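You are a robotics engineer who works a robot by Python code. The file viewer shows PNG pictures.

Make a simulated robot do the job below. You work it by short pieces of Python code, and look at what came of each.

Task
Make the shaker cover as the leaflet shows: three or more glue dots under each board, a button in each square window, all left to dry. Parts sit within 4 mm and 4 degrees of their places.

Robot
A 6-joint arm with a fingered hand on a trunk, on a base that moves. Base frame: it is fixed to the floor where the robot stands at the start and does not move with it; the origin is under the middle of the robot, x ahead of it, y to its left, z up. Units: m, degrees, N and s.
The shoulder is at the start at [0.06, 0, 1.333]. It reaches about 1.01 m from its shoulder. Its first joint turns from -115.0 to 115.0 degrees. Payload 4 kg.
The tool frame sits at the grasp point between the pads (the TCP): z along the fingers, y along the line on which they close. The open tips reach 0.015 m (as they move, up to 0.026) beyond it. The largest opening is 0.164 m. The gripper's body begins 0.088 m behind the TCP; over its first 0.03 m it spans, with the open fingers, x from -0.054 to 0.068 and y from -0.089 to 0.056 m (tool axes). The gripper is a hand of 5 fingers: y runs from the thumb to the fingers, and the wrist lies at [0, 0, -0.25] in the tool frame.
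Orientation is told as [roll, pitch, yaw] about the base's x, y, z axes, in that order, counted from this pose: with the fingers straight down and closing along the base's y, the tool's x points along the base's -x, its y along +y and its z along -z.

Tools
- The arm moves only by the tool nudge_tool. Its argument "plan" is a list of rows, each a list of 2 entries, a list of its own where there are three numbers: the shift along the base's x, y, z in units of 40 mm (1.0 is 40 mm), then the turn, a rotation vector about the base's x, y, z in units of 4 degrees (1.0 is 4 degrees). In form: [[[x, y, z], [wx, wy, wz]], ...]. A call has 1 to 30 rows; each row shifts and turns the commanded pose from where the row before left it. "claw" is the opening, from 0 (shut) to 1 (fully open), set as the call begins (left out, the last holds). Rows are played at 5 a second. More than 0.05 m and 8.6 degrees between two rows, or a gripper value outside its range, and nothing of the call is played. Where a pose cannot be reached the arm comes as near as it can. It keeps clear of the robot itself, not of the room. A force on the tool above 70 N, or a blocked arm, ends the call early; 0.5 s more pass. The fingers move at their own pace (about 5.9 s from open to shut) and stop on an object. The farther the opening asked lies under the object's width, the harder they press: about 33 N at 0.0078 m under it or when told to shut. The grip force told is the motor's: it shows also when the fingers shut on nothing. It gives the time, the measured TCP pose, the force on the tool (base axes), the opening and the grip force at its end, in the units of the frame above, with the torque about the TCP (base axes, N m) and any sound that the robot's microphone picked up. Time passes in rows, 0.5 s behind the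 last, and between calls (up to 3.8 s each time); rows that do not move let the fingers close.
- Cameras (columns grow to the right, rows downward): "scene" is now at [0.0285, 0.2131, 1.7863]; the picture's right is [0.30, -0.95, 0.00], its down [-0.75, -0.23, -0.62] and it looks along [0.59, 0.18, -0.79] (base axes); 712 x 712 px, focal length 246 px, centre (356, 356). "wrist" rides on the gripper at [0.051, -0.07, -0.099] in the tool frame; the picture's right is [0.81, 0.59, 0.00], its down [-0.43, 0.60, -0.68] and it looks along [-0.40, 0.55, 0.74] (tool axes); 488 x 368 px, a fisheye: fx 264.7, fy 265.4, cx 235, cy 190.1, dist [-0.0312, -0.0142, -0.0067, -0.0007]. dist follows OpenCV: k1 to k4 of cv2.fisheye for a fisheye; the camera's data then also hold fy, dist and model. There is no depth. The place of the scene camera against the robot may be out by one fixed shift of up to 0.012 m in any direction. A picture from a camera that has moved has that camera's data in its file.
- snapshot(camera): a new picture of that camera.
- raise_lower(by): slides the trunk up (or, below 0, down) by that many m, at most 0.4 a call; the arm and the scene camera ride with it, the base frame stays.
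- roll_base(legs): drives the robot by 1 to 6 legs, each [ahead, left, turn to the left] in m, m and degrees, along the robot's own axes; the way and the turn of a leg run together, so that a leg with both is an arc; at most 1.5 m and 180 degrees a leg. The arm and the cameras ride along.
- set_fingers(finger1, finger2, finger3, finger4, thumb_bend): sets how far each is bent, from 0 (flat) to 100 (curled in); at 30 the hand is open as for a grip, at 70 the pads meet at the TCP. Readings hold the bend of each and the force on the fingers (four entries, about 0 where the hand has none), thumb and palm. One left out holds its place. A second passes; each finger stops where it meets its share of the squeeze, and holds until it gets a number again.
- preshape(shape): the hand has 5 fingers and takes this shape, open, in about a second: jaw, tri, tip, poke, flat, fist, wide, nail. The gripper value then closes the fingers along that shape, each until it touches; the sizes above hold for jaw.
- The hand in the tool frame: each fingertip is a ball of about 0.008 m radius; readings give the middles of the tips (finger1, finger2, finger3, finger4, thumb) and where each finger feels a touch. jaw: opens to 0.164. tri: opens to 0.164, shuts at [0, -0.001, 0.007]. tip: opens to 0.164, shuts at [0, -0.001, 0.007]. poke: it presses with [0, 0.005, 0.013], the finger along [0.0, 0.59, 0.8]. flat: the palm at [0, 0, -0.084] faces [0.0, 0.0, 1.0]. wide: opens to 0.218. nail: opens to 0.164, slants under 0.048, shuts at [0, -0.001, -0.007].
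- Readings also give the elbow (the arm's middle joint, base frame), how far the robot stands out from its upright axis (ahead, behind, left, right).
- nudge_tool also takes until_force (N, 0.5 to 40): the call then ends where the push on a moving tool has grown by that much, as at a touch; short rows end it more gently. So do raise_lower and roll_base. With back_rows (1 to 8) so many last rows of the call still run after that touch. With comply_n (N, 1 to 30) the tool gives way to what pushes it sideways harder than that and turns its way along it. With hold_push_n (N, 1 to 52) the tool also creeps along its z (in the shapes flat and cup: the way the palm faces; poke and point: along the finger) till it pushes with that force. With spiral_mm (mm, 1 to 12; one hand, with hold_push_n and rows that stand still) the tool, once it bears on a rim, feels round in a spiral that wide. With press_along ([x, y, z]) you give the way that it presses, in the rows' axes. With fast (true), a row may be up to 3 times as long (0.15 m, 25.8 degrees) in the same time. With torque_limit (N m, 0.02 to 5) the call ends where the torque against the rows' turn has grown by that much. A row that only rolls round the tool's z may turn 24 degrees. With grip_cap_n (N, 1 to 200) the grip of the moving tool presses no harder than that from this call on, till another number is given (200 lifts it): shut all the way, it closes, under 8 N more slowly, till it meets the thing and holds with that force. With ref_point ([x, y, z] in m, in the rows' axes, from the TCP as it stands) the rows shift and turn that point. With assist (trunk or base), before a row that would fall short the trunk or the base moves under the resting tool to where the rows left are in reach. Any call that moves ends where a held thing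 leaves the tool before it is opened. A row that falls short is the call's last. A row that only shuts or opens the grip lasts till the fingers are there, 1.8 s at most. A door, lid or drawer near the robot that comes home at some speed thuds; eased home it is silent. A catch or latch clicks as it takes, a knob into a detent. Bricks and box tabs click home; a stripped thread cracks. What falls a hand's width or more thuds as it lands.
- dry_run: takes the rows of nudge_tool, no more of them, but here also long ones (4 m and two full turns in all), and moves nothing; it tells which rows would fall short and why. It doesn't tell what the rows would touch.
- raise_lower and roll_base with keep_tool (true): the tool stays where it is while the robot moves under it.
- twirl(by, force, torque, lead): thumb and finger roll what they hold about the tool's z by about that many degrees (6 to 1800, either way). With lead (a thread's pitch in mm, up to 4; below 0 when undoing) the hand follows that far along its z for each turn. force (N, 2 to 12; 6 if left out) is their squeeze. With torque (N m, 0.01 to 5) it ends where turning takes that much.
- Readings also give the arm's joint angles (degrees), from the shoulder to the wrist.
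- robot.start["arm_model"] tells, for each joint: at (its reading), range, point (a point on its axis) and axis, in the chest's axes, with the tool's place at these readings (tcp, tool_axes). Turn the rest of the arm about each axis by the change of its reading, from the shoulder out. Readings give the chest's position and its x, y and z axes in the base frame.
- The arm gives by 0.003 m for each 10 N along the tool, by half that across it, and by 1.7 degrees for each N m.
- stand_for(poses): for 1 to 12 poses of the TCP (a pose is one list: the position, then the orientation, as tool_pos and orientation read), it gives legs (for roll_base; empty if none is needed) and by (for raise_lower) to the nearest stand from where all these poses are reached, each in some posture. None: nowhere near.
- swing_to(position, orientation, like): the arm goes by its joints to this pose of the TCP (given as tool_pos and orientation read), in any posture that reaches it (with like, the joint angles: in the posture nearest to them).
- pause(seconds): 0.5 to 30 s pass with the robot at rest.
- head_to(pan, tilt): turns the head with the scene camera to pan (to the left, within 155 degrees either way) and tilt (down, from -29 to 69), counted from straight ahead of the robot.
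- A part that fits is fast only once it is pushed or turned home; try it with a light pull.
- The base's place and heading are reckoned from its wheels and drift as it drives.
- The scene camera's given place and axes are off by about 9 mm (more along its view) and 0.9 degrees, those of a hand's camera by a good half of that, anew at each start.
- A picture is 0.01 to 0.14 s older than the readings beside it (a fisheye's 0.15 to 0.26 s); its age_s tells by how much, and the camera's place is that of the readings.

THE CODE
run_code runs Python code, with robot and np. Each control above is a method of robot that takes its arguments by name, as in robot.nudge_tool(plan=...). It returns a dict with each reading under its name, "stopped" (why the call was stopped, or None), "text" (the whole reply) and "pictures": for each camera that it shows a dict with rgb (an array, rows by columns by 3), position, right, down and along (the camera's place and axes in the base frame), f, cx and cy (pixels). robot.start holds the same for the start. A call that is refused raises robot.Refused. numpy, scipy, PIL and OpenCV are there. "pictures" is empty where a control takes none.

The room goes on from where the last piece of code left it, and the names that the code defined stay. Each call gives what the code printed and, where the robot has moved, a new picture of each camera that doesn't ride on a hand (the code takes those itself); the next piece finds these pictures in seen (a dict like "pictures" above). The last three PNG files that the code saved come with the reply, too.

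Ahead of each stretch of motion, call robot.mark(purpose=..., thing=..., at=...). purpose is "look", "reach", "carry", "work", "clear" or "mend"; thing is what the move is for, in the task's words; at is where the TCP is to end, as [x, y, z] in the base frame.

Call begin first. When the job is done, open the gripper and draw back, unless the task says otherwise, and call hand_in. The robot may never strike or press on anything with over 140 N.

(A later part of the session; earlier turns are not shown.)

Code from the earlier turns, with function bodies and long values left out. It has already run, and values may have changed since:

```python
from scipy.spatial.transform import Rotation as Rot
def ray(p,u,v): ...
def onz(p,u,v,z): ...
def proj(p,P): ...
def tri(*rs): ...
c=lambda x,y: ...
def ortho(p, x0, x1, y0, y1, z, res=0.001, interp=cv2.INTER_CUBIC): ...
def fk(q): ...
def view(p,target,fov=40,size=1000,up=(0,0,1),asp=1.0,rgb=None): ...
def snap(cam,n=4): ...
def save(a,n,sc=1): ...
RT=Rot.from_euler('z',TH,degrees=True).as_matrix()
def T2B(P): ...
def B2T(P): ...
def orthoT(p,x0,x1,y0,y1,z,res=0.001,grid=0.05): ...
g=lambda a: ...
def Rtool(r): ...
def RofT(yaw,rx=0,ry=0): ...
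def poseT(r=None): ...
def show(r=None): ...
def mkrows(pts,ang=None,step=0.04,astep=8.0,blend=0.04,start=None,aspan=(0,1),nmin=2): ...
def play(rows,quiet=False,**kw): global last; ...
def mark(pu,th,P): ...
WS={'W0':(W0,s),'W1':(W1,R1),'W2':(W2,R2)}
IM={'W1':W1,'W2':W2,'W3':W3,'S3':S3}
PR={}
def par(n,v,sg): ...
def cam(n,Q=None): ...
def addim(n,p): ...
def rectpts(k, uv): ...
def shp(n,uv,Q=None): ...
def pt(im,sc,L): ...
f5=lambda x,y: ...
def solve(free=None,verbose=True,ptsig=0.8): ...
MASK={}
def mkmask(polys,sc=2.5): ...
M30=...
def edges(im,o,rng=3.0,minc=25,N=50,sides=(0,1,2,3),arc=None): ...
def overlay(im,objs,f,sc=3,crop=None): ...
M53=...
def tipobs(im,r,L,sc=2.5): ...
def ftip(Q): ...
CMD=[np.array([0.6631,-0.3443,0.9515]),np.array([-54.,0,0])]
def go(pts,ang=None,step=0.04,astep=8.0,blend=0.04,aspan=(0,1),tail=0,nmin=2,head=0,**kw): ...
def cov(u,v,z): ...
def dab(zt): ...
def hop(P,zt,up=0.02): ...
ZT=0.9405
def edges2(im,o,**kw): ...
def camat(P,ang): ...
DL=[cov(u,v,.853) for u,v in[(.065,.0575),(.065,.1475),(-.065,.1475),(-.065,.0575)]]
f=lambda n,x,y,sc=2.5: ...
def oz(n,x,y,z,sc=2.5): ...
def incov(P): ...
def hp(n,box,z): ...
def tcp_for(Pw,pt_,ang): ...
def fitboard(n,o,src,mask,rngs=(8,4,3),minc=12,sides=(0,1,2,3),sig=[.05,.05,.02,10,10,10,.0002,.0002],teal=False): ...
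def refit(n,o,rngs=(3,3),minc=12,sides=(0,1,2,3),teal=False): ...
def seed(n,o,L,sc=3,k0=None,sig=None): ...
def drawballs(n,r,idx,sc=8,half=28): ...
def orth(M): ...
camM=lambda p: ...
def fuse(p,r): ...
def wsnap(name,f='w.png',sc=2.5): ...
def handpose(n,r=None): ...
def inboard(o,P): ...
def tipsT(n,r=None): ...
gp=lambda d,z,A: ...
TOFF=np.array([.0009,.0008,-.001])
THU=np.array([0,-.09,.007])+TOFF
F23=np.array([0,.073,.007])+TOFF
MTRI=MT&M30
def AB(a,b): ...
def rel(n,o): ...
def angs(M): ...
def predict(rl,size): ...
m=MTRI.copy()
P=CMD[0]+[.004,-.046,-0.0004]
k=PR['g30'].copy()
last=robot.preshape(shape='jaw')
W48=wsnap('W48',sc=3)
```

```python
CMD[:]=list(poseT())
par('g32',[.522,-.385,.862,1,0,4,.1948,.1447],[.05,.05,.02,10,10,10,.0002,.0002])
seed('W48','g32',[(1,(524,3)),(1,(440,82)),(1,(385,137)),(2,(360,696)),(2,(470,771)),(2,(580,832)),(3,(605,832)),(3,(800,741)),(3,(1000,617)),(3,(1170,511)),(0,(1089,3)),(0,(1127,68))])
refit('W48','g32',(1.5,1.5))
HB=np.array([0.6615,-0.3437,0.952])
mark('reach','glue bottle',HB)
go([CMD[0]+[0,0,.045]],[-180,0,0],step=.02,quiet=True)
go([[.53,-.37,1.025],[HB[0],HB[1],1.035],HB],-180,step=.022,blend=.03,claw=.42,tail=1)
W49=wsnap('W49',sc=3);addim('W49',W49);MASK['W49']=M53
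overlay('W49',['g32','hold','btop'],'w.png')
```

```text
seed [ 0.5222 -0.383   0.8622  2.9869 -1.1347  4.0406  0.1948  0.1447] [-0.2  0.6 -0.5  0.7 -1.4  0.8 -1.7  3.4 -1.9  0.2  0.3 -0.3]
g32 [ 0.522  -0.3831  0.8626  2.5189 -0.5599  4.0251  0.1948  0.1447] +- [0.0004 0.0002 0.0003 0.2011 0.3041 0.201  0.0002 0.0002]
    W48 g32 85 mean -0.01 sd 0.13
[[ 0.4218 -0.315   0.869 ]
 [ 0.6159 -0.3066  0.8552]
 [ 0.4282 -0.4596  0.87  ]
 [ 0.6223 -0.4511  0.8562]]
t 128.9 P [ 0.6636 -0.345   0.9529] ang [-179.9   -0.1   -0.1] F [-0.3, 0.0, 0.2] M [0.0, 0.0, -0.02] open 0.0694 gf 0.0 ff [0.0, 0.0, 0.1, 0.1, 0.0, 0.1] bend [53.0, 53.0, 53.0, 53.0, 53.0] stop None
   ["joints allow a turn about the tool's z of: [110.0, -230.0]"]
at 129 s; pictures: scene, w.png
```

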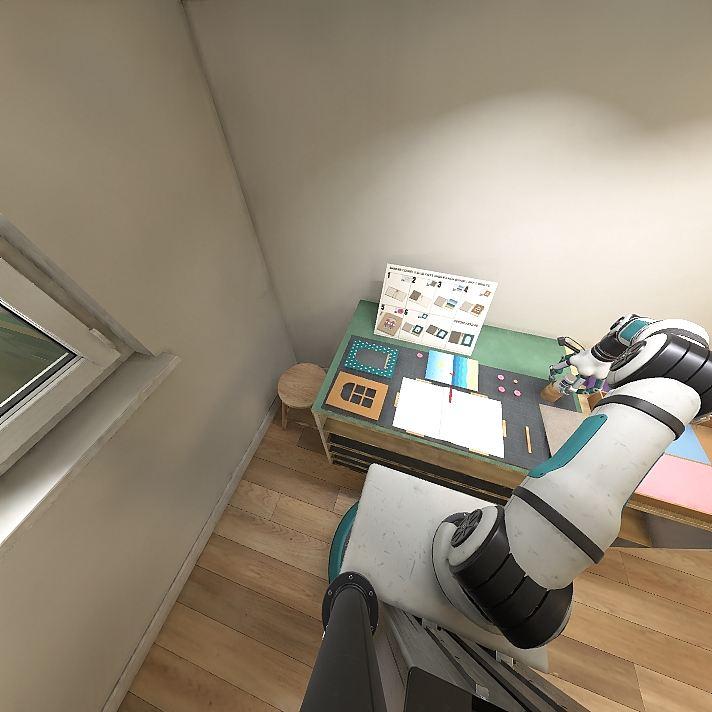

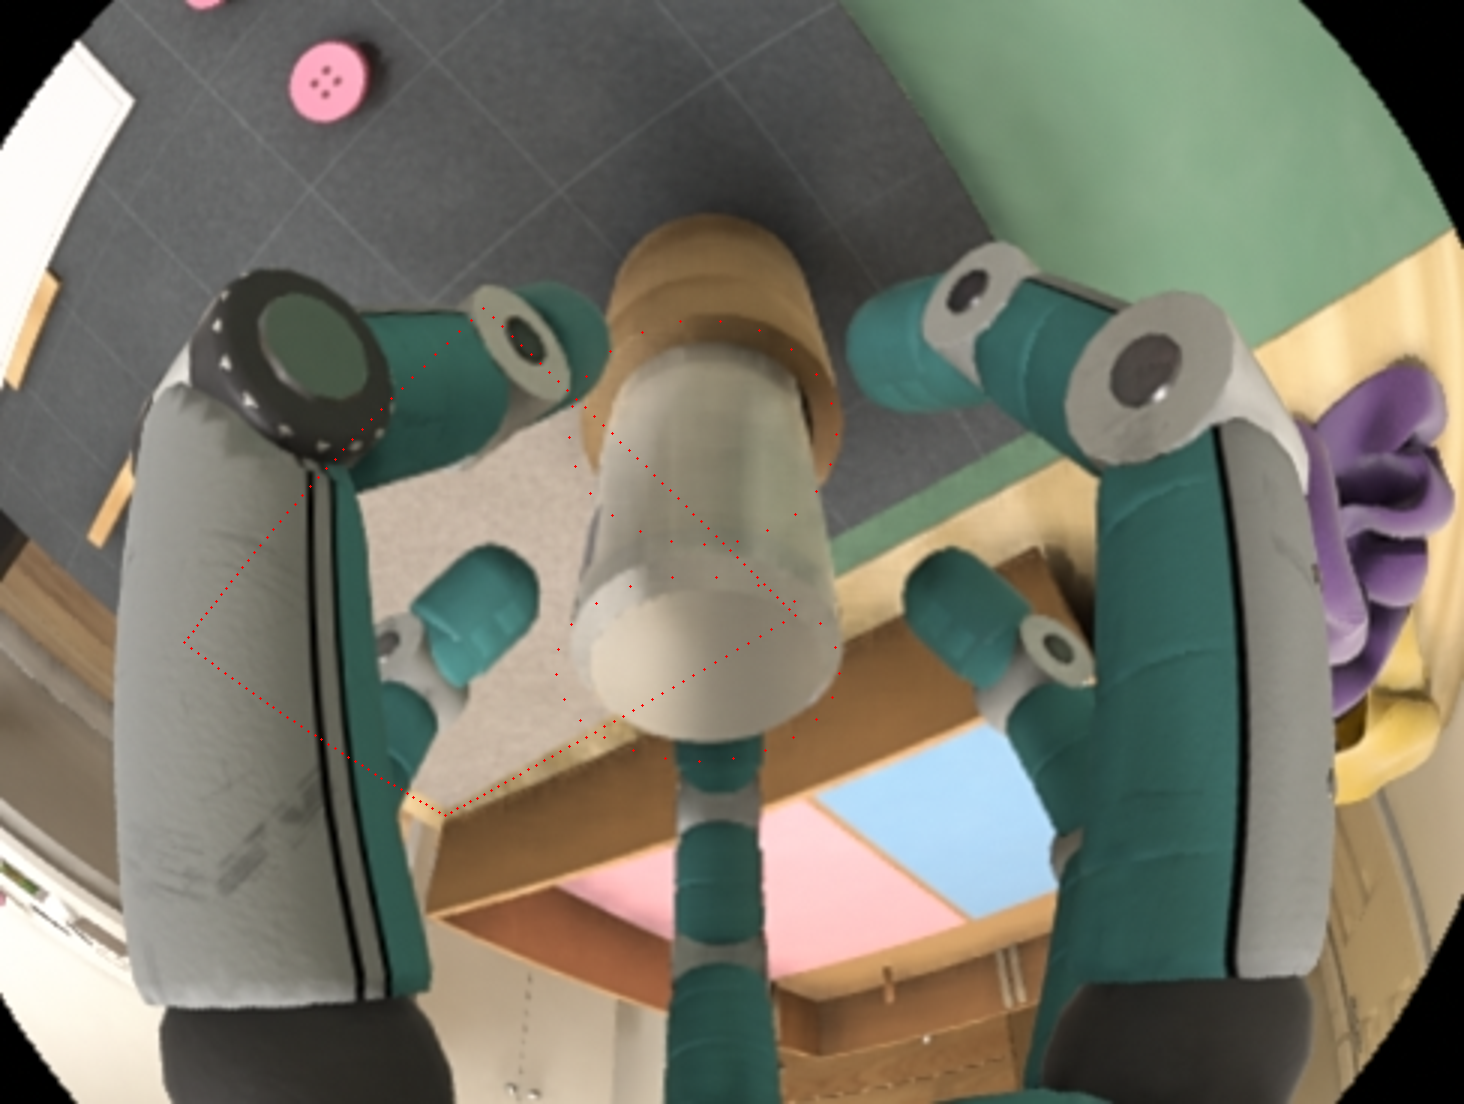

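```python
go([HB+[-.001,0,-.0005]],claw=0.0,grip_cap_n=6,tail=7)
HBG=CMD[0].copy();HBM=poseT()[0]
P=cov(-.07,.1025,ZT+.01)
mark('carry','glue bottle',P)
go([[HBG[0],HBG[1],1.045],[.52,-.1,1.01],P+[0,0,.025],P],-180,step=.04,blend=.025,tail=1)
W50=wsnap('W50',sc=3);addim('W50',W50)
def dotview(n,P,w=.012): return orthoT(cam(n),P[0]-w,P[0]+w,P[1]-w,P[1]+w,.8555,w/150,0)[:295,:295]
save(np.hstack([dotview('W8',DL[0]),dotview('W11',DL[2]),dotview('W12',DL[3]),dotview('W50',DL[2]),dotview('W50',DL[0])]),'a.png')
```

```text
t 132.5 P [ 0.6618 -0.3465  0.9533] ang [-179.9    0.    -0.2] F [0.6, 0.2, 2.5] M [0.0, -0.02, -0.01] open 0.0345 gf 5.5 ff [6.6, 5.7, 5.0, 7.1, 5.4, 0.0] bend [62.0, 62.0, 63.0, 62.0, 61.0] stop None
   ['mean force: [0.2, -0.27, 2.46]', 'touch: [[0.0193, -0.0071, 0.0071], [0.0108, 0.0149, 0.0065], [-0.0099, 0.0148, 0.0069], [-0.0178, -0.0062, 0.0067], [0.0004, -0.0201, 0.0061]]', "joints allow a turn about the tool's z of: [110.0, -230.0]"]
t 137.3 P [0.4026 0.1029 0.9526] ang [-180.    -0.1   -0.1] F [0.1, 0.2, -1.6] M [0.0, 0.07, 0.0] open 0.0347 gf 5.8 ff [6.5, 5.0, 4.0, 6.5, 6.1, 0.0] bend [62.0, 63.0, 63.0, 62.0, 61.0] stop None
   ['touch: [[0.0189, -0.0076, 0.0067], [0.0119, 0.0137, 0.0064], [-0.0096, 0.0139, 0.0058], [-0.0184, -0.0067, 0.0065], [0.0, -0.0203, 0.0055]]', "joints allow a turn about the tool's z of: [60.0, -280.0]"]
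at 137 s; pictures: scene, w.png, a.png
```

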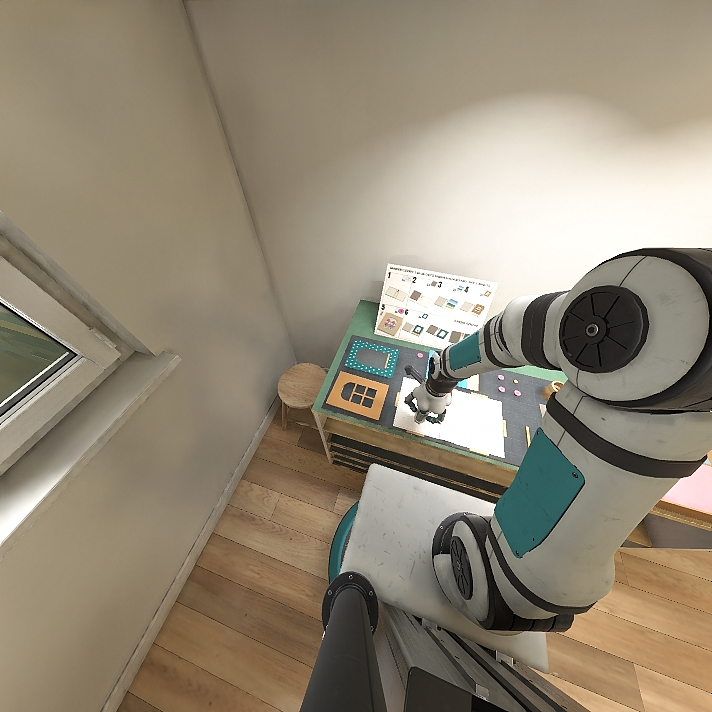

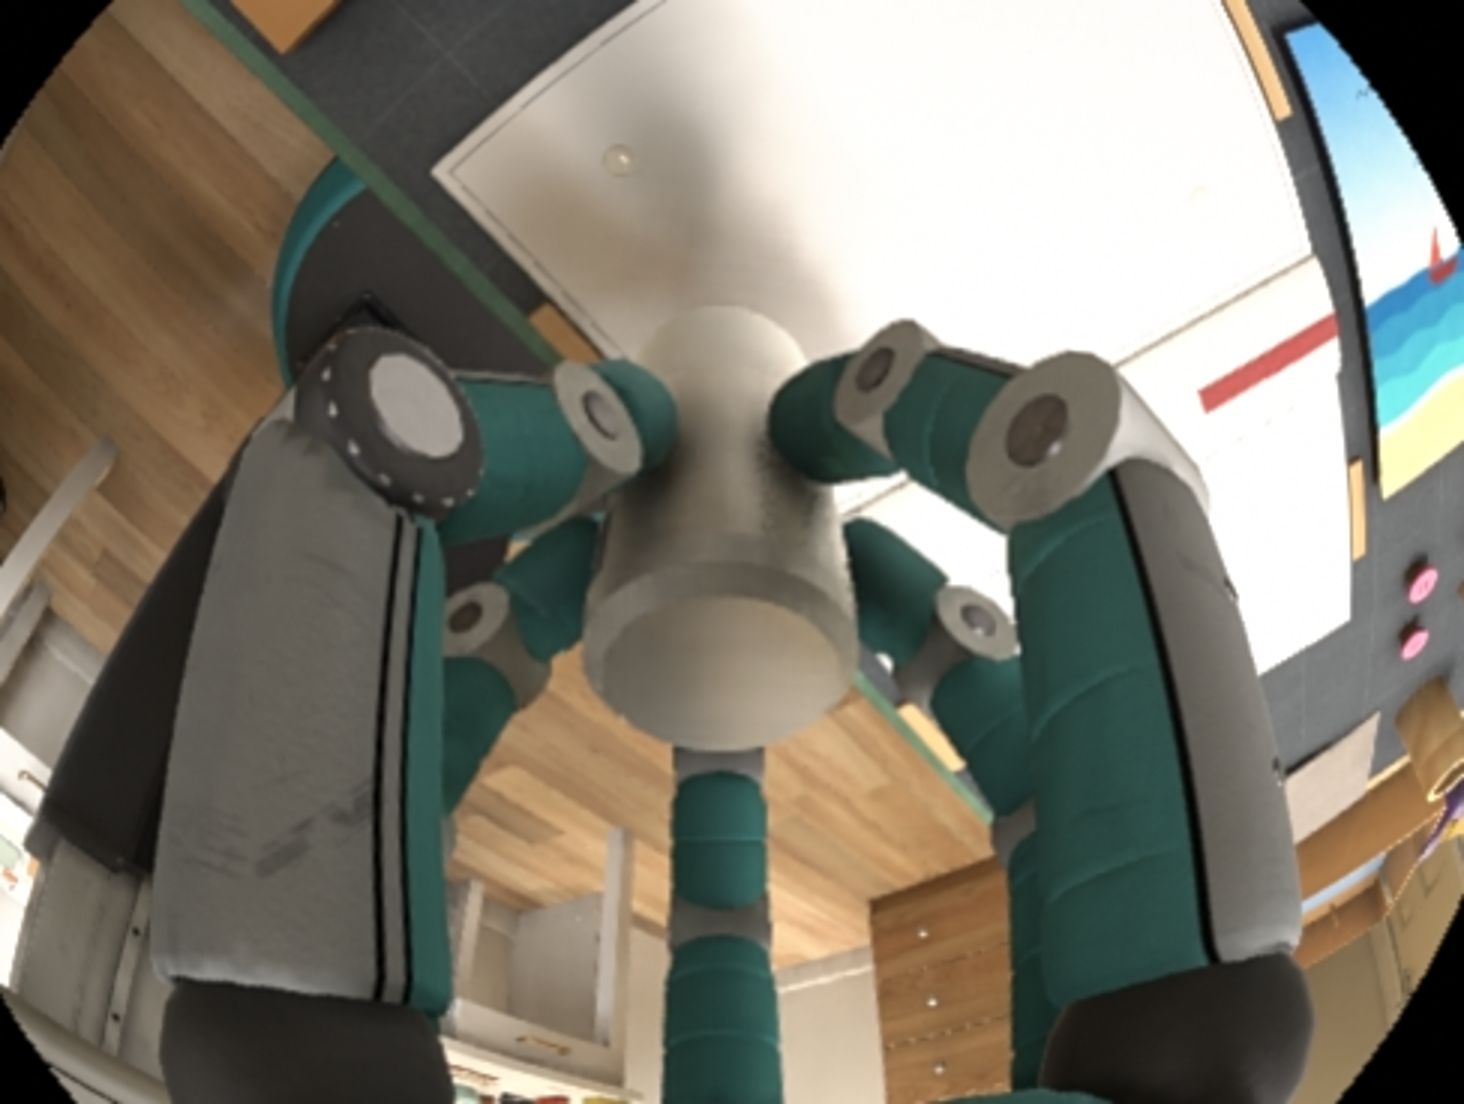

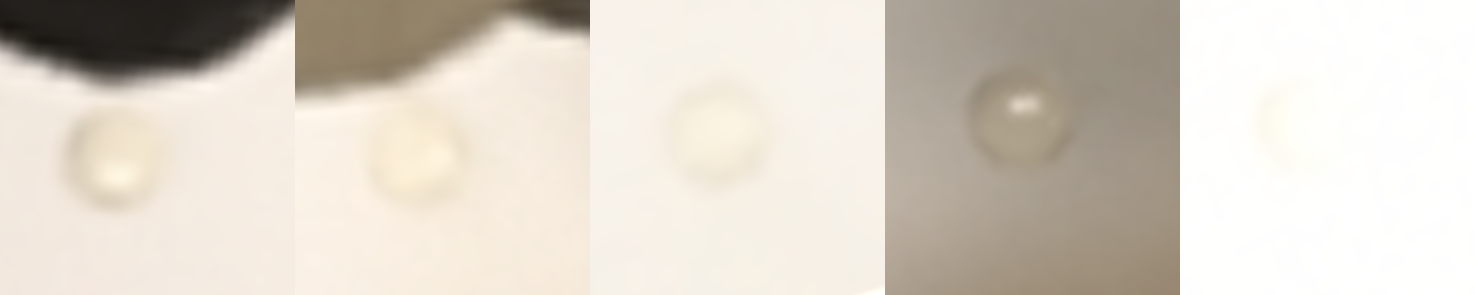

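```python
DOTS=[];ZT=0.9425
mark('work','glue dot on the left panel',cov(-.07,.1025,ZT));dab(ZT)
NL=[cov(-.07,.1025,.8555)]
for i,(u,v) in enumerate([(.035,.152),(.035,.053)]):
    P=cov(u,v,ZT);mark('work','glue dot on the left panel',P);hop(P,ZT);p=dab(ZT);addim('W5%d'%(i+1),fuse(p,last));NL.append(cov(u,v,.8555))
save(np.hstack(DOTS),'a.png',10);save(IM['W51']['rgb'],'b.png',2.5);save(p['rgb'],'w.png',2.5)
```

```text
dab [0.401 0.104] 0.9443 138.9 [0.5, -0.2, -0.2] True
dab [0.505 0.155] 0.9445 142.1 [0.0, -0.2, 1.0] True
dab [0.507 0.056] 0.9434 145.1 [0.6, -0.5, 0.0] True
at 145 s; pictures: scene, a.png, b.png, w.png
```

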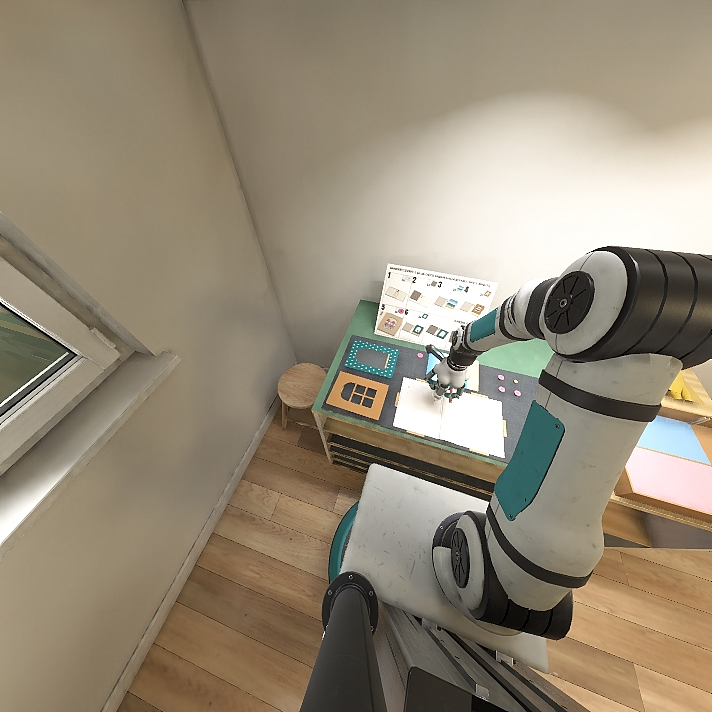

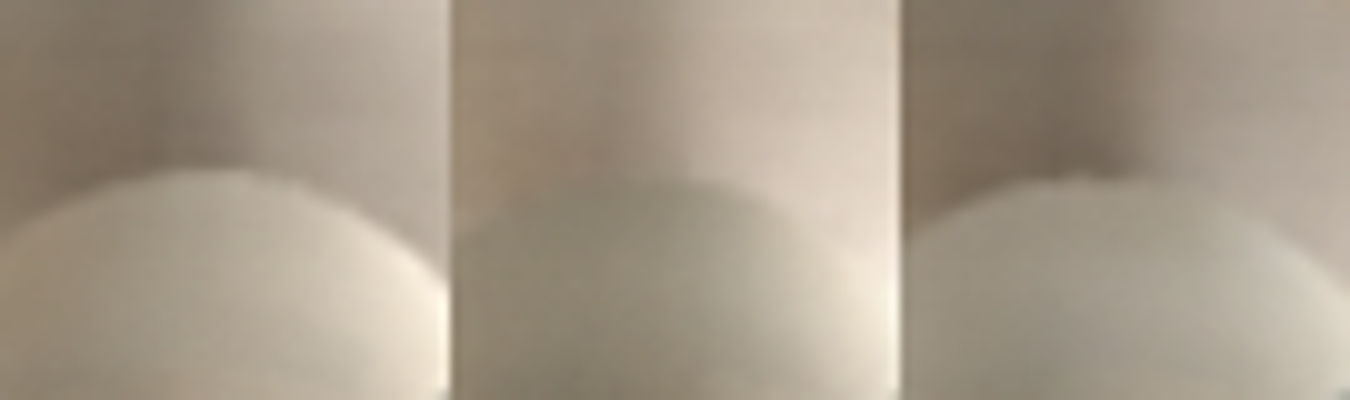

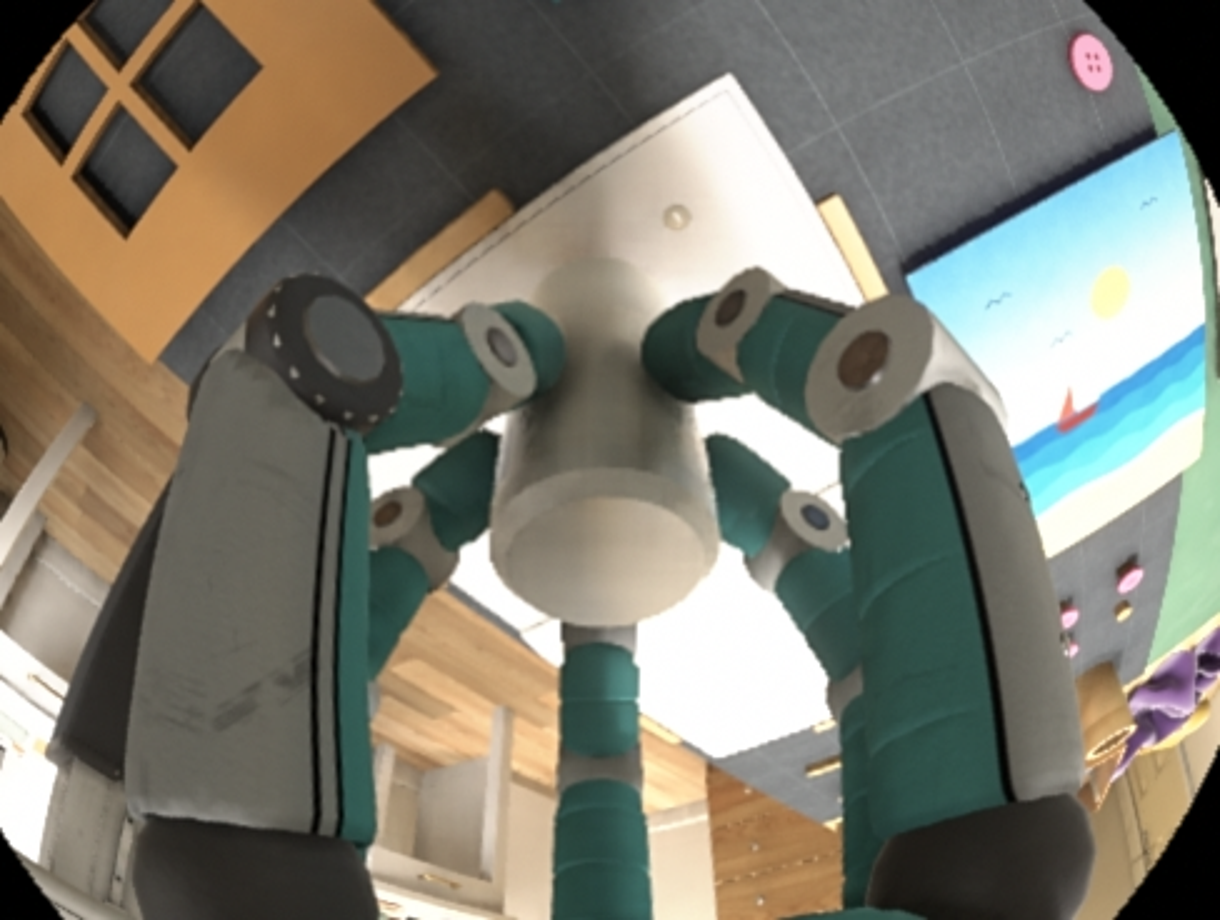

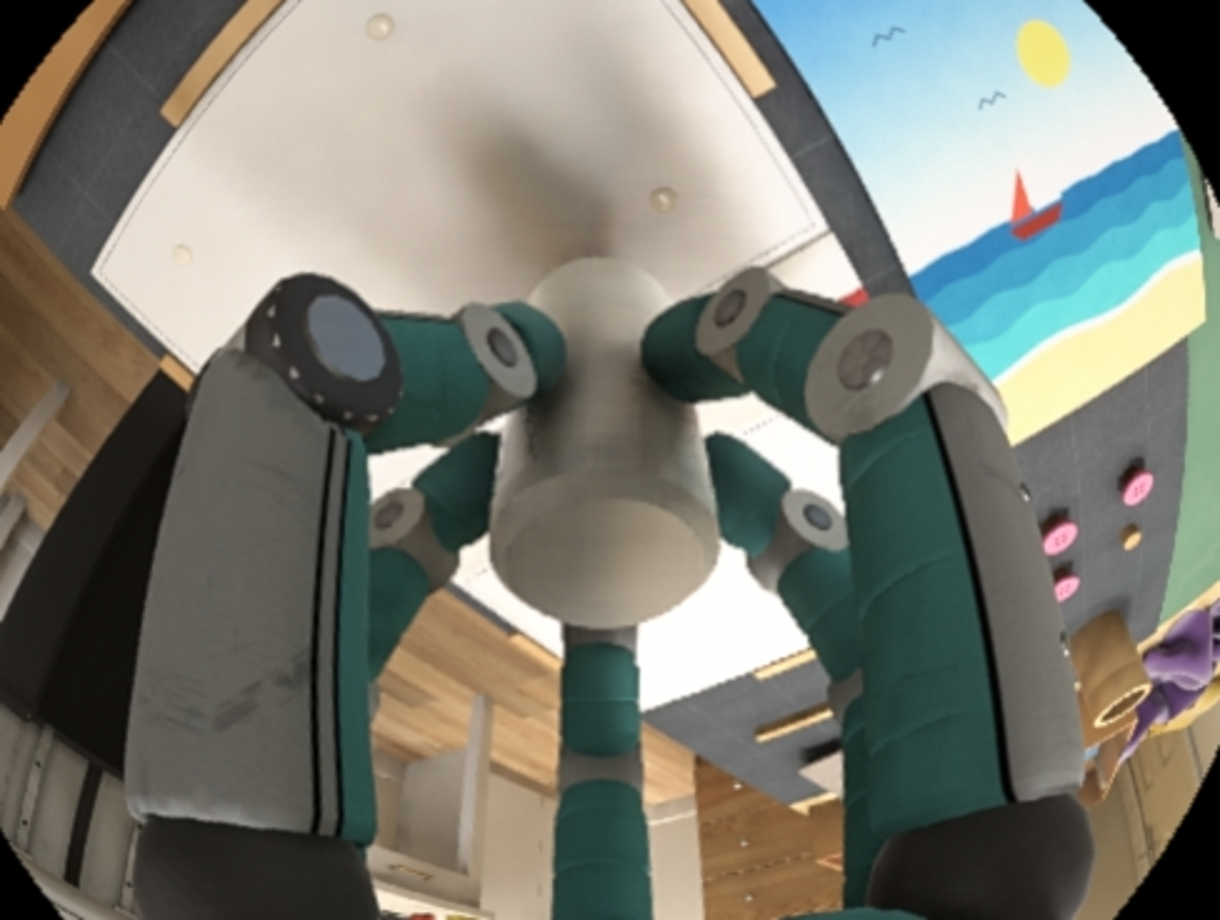

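```python
import inspect
print(CMD, poseT(), HBG, HBM)
print(last['text'])
```

```text
[array([0.50711527, 0.05612294, 0.9434    ]), array([-180.,    0.,    0.])] (array([0.50702903, 0.05559793, 0.9434    ]), array([-179.90008727,   -0.09982537,   -0.10017428])) [ 0.6605 -0.3437  0.9515] [ 0.66178886 -0.34653355  0.9533    ]
clock: 145.1
tool_pos: [0.6134, 0.4509, 0.9434]
orientation: [0.1, 0.1, -164.3]
wrist_force: [0.6, -0.5, 0.0]
wrist_torque: [0.04, 0.0, 0.01]
opening: 0.0355
gripper_force: 5.9
shape: jaw
bend: [61.0, 62.0, 63.0, 62.0, 61.0]
finger forces: [6.9, 4.7, 4.3, 7.2, 6.7, 0.0]
fingertips: [[0.0236, -0.0078, 0.0072], [0.0148, 0.0188, 0.0058], [-0.0149, 0.0187, 0.006], [-0.0228, -0.007, 0.0064], [0.0005, -0.0261, 0.0057]]
touch: [[0.0195, -0.0068, 0.007], [0.0109, 0.0146, 0.0065], [-0.0099, 0.0139, 0.0067], [-0.018, -0.0053, 0.0064], [0.0004, -0.0199, 0.0063]]
joint angles: [-7.0, 27.8, 0.0, 120.2, 0.0, 31.6, 96.9]
elbow: [0.3835, 0.3549, 1.5151]
joints allow a turn about the tool's z of: [70.0, -270.0]
trunk travel left (down, up): [-0.751, 0.239]
robot x, y, heading: [0.1399, 0.2609, 15.6]
stands out: [0.578, 0.325, 0.308, 0.308]
chest position: [0.1439, 0.2646, 1.2232]
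chest axes: [[0.9635, 0.2679, -0.0014], [-0.2679, 0.9635, -0.0011], [0.0011, 0.0014, 1.0]]
head pan, tilt: [17.3, 51.9]
stopped in row 5: the force on the tool changed by as much as was asked; the commanded pose now lies on the row's line, as far along as the tool got
at 145 s; pictures: none, as the robot has not moved
```

```python
mark('carry','glue bottle',HBG)
r=go([[0.507,0.056,1.0],[0.62,-0.25,1.04],[HBG[0],HBG[1],1.035],[HBG[0],HBG[1],1.0]],step=0.045,blend=0.04,tail=1)
p=wsnap('W53',sc=2)
```

```text
t 149.0 P [ 0.6625 -0.3453  0.9996] ang [-179.9   -0.1   -0.1] F [0.1, 0.2, -1.0] M [-0.02, -0.01, 0.01] open 0.035 gf 5.8 ff [6.6, 3.9, 4.6, 6.5, 5.9, 0.0] bend [61.0, 62.0, 63.0, 62.0, 61.0] stop None
   ['touch: [[0.0194, -0.0071, 0.0069], [0.0109, 0.0139, 0.0054], [-0.0093, 0.0141, 0.0067], [-0.0187, -0.0069, 0.0076], [0.0003, -0.0195, 0.0058]]', "joints allow a turn about the tool's z of: [110.0, -230.0]"]
at 149 s; pictures: scene, w.png
```

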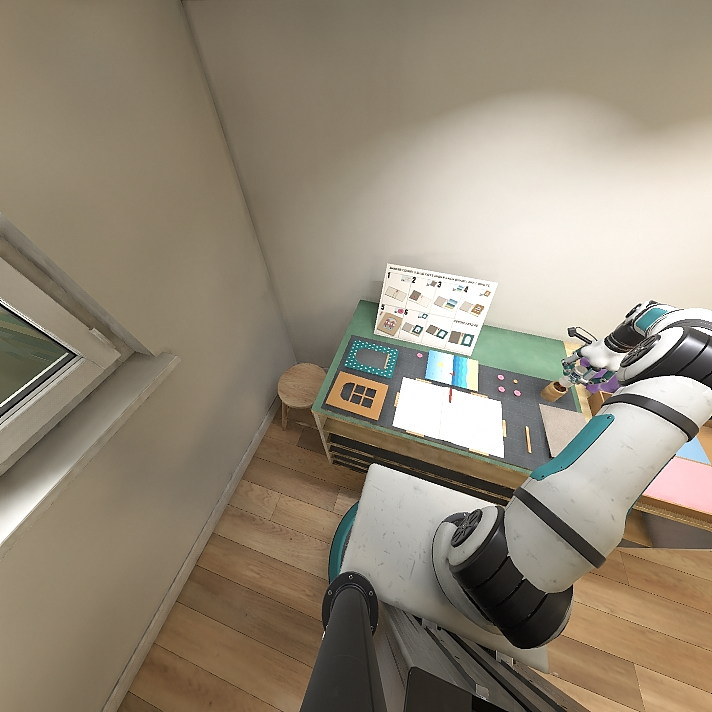

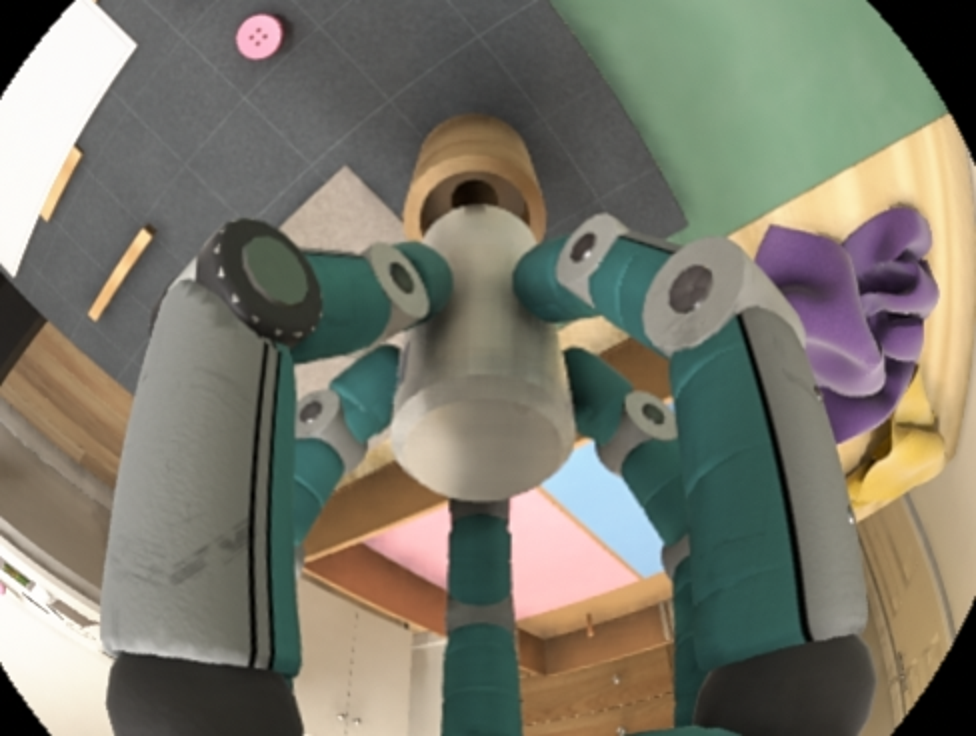

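```python
r=go([[HBG[0],HBG[1],0.9525]],step=0.006,until_force=5)
if poseT()[0][2]<0.957:
    mark('clear','glue bottle',[HBG[0],HBG[1],1.01])
    r=go([[HBG[0],HBG[1],1.012]],step=0.02,head=3,claw=1.0)
    P=np.array([0.497,-0.389,0.93])
    mark('reach','grey board',[0.497,-0.389,0.87])
    r=go([[0.53,-0.385,1.012],P],ang=[-177.5,0,2],step=0.035,blend=0.03,tail=2)
    fitboard('W54','g33',PR['g32'],M30)
    overlay('W54',['g33'],'w.png')
```

```text
t 151.6 P [ 0.6604 -0.3453  0.9536] ang [-179.9   -0.1   -0.1] F [0.3, -0.1, 0.6] M [0.0, -0.03, 0.02] open 0.035 gf 5.8 ff [6.8, 4.0, 4.5, 6.5, 5.9, 0.0] bend [61.0, 62.0, 63.0, 62.0, 61.0] stop None
   ['touch: [[0.0192, -0.0071, 0.007], [0.011, 0.0143, 0.0059], [-0.0104, 0.0145, 0.0061], [-0.0179, -0.0077, 0.007], [-0.0001, -0.0199, 0.0062]]', "joints allow a turn about the tool's z of: [110.0, -230.0]"]
t 156.2 P [ 0.6592 -0.3436  1.0133] ang [-179.9   -0.1   -0.2] F [0.0, -0.4, 0.1] M [-0.05, 0.03, 0.01] open 0.1641 gf 0.1 ff [0.0, 0.0, 0.0, 0.0, 0.0, 0.0] bend [30.0, 30.0, 30.0, 30.0, 30.0] stop None
   ["joints allow a turn about the tool's z of: [110.0, -230.0]"]
t 158.7 P [ 0.4966 -0.3882  0.9303] ang [-177.2    0.1    2.1] F [0.0, -0.3, 0.0] M [-0.04, 0.02, 0.0] open 0.1641 gf 0.1 ff [0.1, 0.1, 0.0, 0.0, 0.0, 0.0] bend [30.0, 30.0, 30.0, 30.0, 30.0] stop None
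   ['mean force: [0.17, 0.14, 0.25]', "joints allow a turn about the tool's z of: [120.0, -220.0]"]
g33 [ 0.5213 -0.3834  0.8621  2.5379 -0.0725  4.2444  0.1948  0.1447] +- [0.0003 0.0002 0.0002 0.1646 0.2388 0.2489 0.0002 0.0002]
    W54 g33 144 mean 0.00 sd 0.09
[[ 0.421  -0.3154  0.8695]
 [ 0.6151 -0.3068  0.855 ]
 [ 0.4274 -0.46    0.8692]
 [ 0.6215 -0.4513  0.8548]]
at 159 s; pictures: scene, w.png
```

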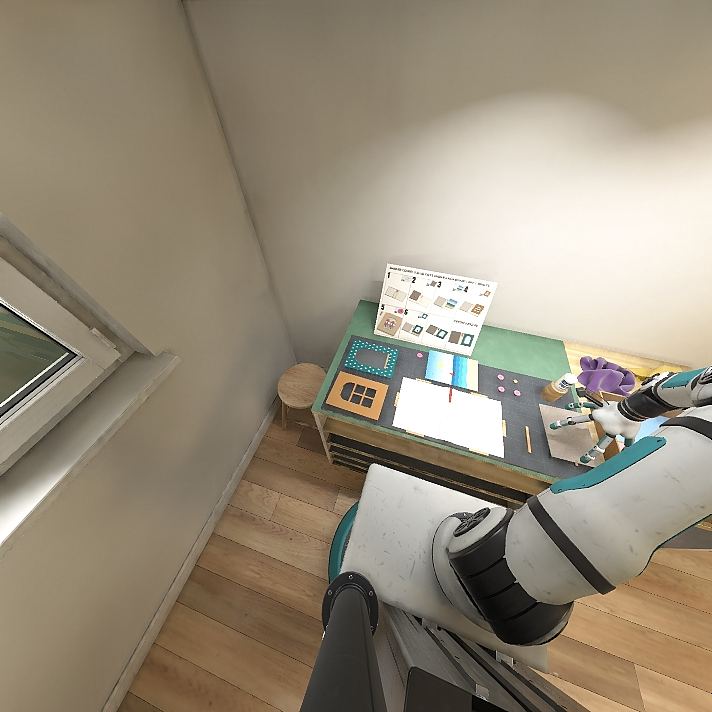

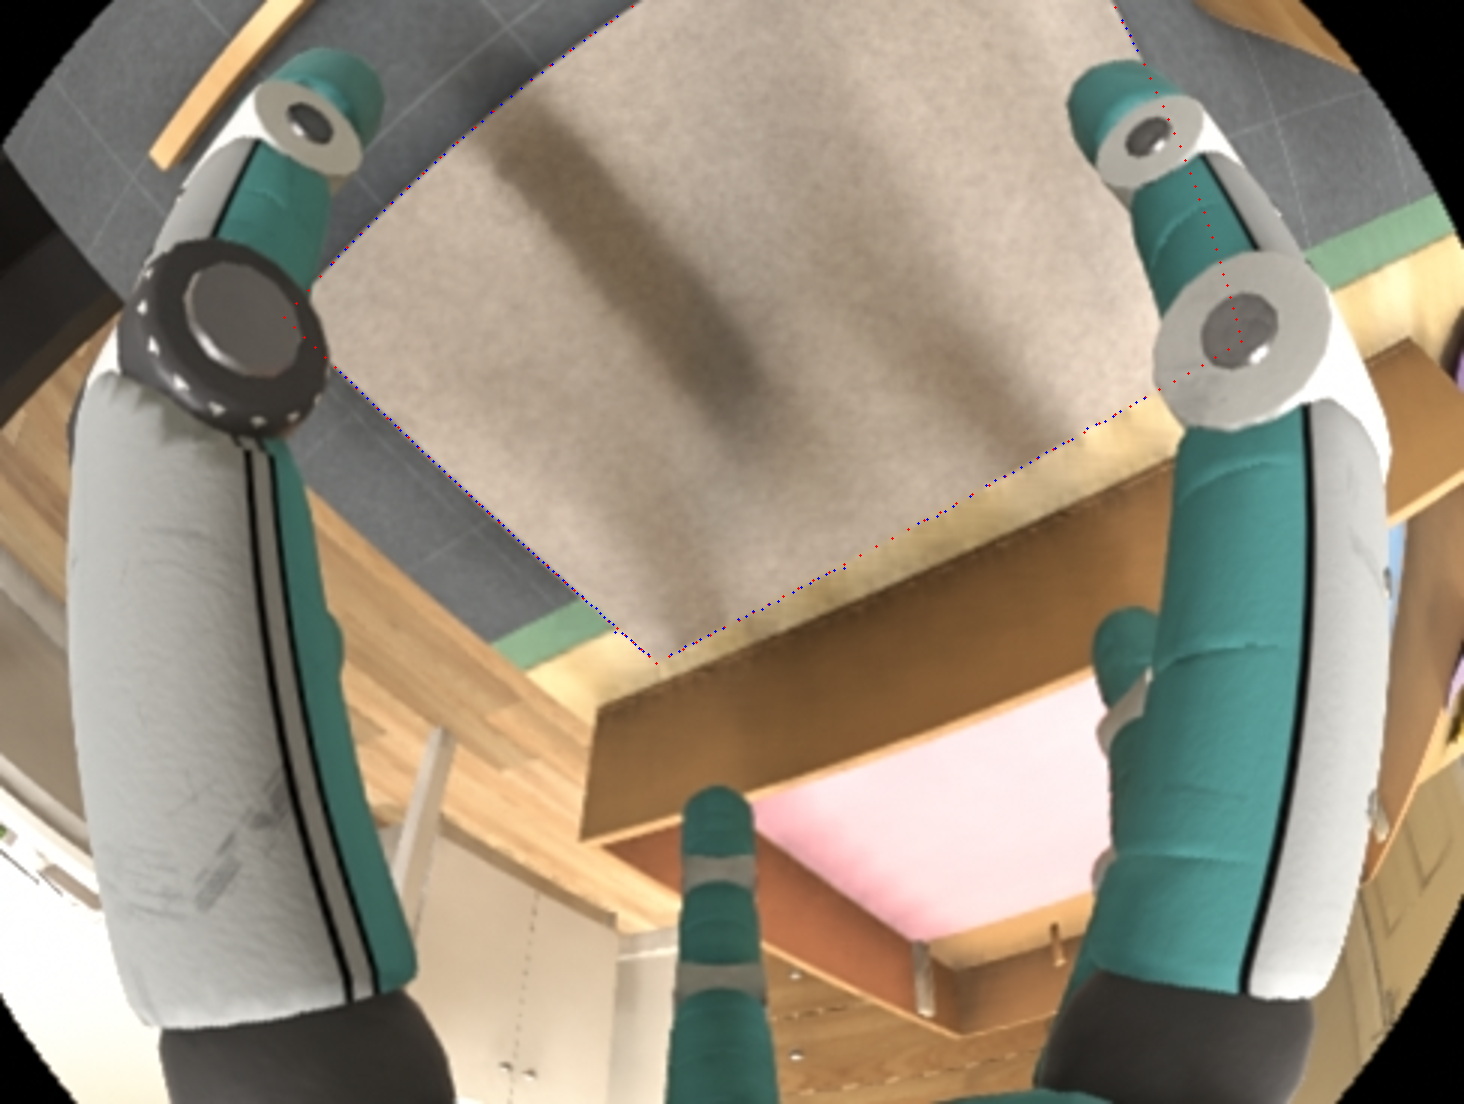

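```python
for q in [(600,710),(900,580),(1180,460)]: print('wall foot',oz('W54',*q,0.850,3).round(4))
for q in [(580,842),(900,755),(1140,660)]: print('wall top',oz('W54',*q,0.91,3).round(4))
for q in [(490,643),(580,603),(1275,250),(1430,197)]: print('mat edge',oz('W54',*q,0.8533,3).round(4))
for q in [(525,672),(610,630),(1310,285),(1450,235)]: print('green edge',oz('W54',*q,0.851,3).round(4))
def Mb(k): return Rot.from_rotvec(np.radians([k[4],k[5],0])).as_matrix()@Rot.from_euler('z',k[3],degrees=True).as_matrix()
def grip_pose(k,u0,dl,flip=False):
    # hand parallel to board, thumb on board's +v edge
    ang=[k[3]-180,k[4],k[5]]
    mid=(THU+F23)/2
    return tcp_for(k[:3]+Mb(k)@np.array([u0,0,dl]),mid,ang),ang
P,ang=grip_pose(PR['g33'],-0.027,-0.001);print(P,ang)
M=RT.T@RofT(*ang);tp=P+(np.array(last['fingertips'])+TOFF)@M.T
print(tp.round(4));print(inboard('g33',tp).round(4))
print(handpose('W54')[0],poseT(),CMD)
```

```text
wall foot [ 0.3789 -0.4889  0.85  ]
wall foot [ 0.4991 -0.4846  0.85  ]
wall foot [ 0.5946 -0.4859  0.85  ]
wall top [ 0.3853 -0.4815  0.91  ]
wall top [ 0.4904 -0.4854  0.91  ]
wall top [ 0.5573 -0.4844  0.91  ]
mat edge [ 0.3721 -0.4379  0.8533]
mat edge [ 0.4115 -0.439   0.8533]
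mat edge [ 0.6402 -0.4296  0.8533]
mat edge [ 0.7168 -0.4329  0.8533]
green edge [ 0.3701 -0.4573  0.851 ]
green edge [ 0.4102 -0.4555  0.851 ]
green edge [ 0.6522 -0.4462  0.851 ]
green edge [ 0.7287 -0.4505  0.851 ]
[ 0.49419092 -0.39228711  0.86914556] [np.float64(-177.46212979565283), np.float64(-0.07249273546415413), np.float64(4.244417170936823)]
[[ 0.5785 -0.3616  0.8567]
 [ 0.5514 -0.4635  0.8593]
 [ 0.4467 -0.4685  0.8675]
 [ 0.4088 -0.3686  0.8694]
 [ 0.4905 -0.3038  0.8631]]
[[ 0.0584  0.0192 -0.0011]
 [ 0.0267 -0.0814 -0.0007]
 [-0.0785 -0.0817 -0.0003]
 [-0.1119  0.0197 -0.001 ]
 [-0.0272  0.0809 -0.0012]]
[ 0.49663426 -0.38857312  0.93013046] (array([ 0.4965865 , -0.38824386,  0.9303    ]), array([-177.20366561,    0.09722186,    2.10725651])) [array([ 0.497, -0.389,  0.93 ]), array([-177.5,    0. ,    2. ])]
at 159 s; pictures: none, as the robot has not moved
```

```python
mark('reach','grey board',P)
last=robot.set_fingers(finger1=8,finger4=8,thumb_bend=25,finger2=28,finger3=28);show()
r=go([P+[0,0,0.02],P],ang=ang,step=0.016,blend=0.01,aspan=(0,0.6),tail=1)
fitboard('W55','g34',PR['g33'],MTRI)
overlay('W55',['g34'],'w.png')
print(inboard('g34',tipsT('W55')).round(4));print(tipsT('W55').round(4))
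```

```text
t 160.0 P [ 0.4967 -0.3883  0.9304] ang [-177.2    0.1    2.1] F [0.3, 0.6, -0.9] M [-0.01, 0.0, 0.01] open 0.101 gf 0.0 ff [0.0, 0.0, 0.0, 0.0, 0.0, 0.0] bend [21.0, 28.0, 28.0, 22.0, 13.0] stop None
   ['mean force: [0.1, -0.05, 0.32]']
t 161.9 P [ 0.495  -0.3939  0.8697] ang [-177.2    0.2    3.9] F [0.8, 0.4, -0.6] M [-0.01, -0.01, 0.0] open 0.1086 gf 0.1 ff [0.1, 0.0, 0.0, 0.0, 0.0, 0.1] bend [15.0, 28.0, 28.0, 16.0, 24.0] stop None
   ["joints allow a turn about the tool's z of: [120.0, -220.0]"]
g34 [ 0.5232 -0.3836  0.8621  2.2613 -0.1954  4.4436  0.1948  0.1447] +- [0.0022 0.0004 0.0006 0.9402 0.8114 0.7505 0.0002 0.0002]
    W55 g34 78 mean 0.01 sd 0.14
[[ 0.4233 -0.3151  0.8696]
 [ 0.6173 -0.3075  0.8545]
 [ 0.429  -0.4597  0.8696]
 [ 0.6231 -0.4521  0.8545]]
[[ 0.0746  0.0246  0.0103]
 [ 0.0275 -0.0841 -0.0005]
 [-0.0814 -0.0844 -0.0002]
 [-0.1311  0.022   0.0077]
 [-0.0289  0.0922  0.006 ]]
[[ 0.5973 -0.356   0.8665]
 [ 0.5539 -0.4666  0.8595]
 [ 0.4454 -0.4711  0.8682]
 [ 0.3923 -0.3668  0.8799]
 [ 0.4912 -0.2926  0.8703]]
at 162 s; pictures: scene, w.png
```

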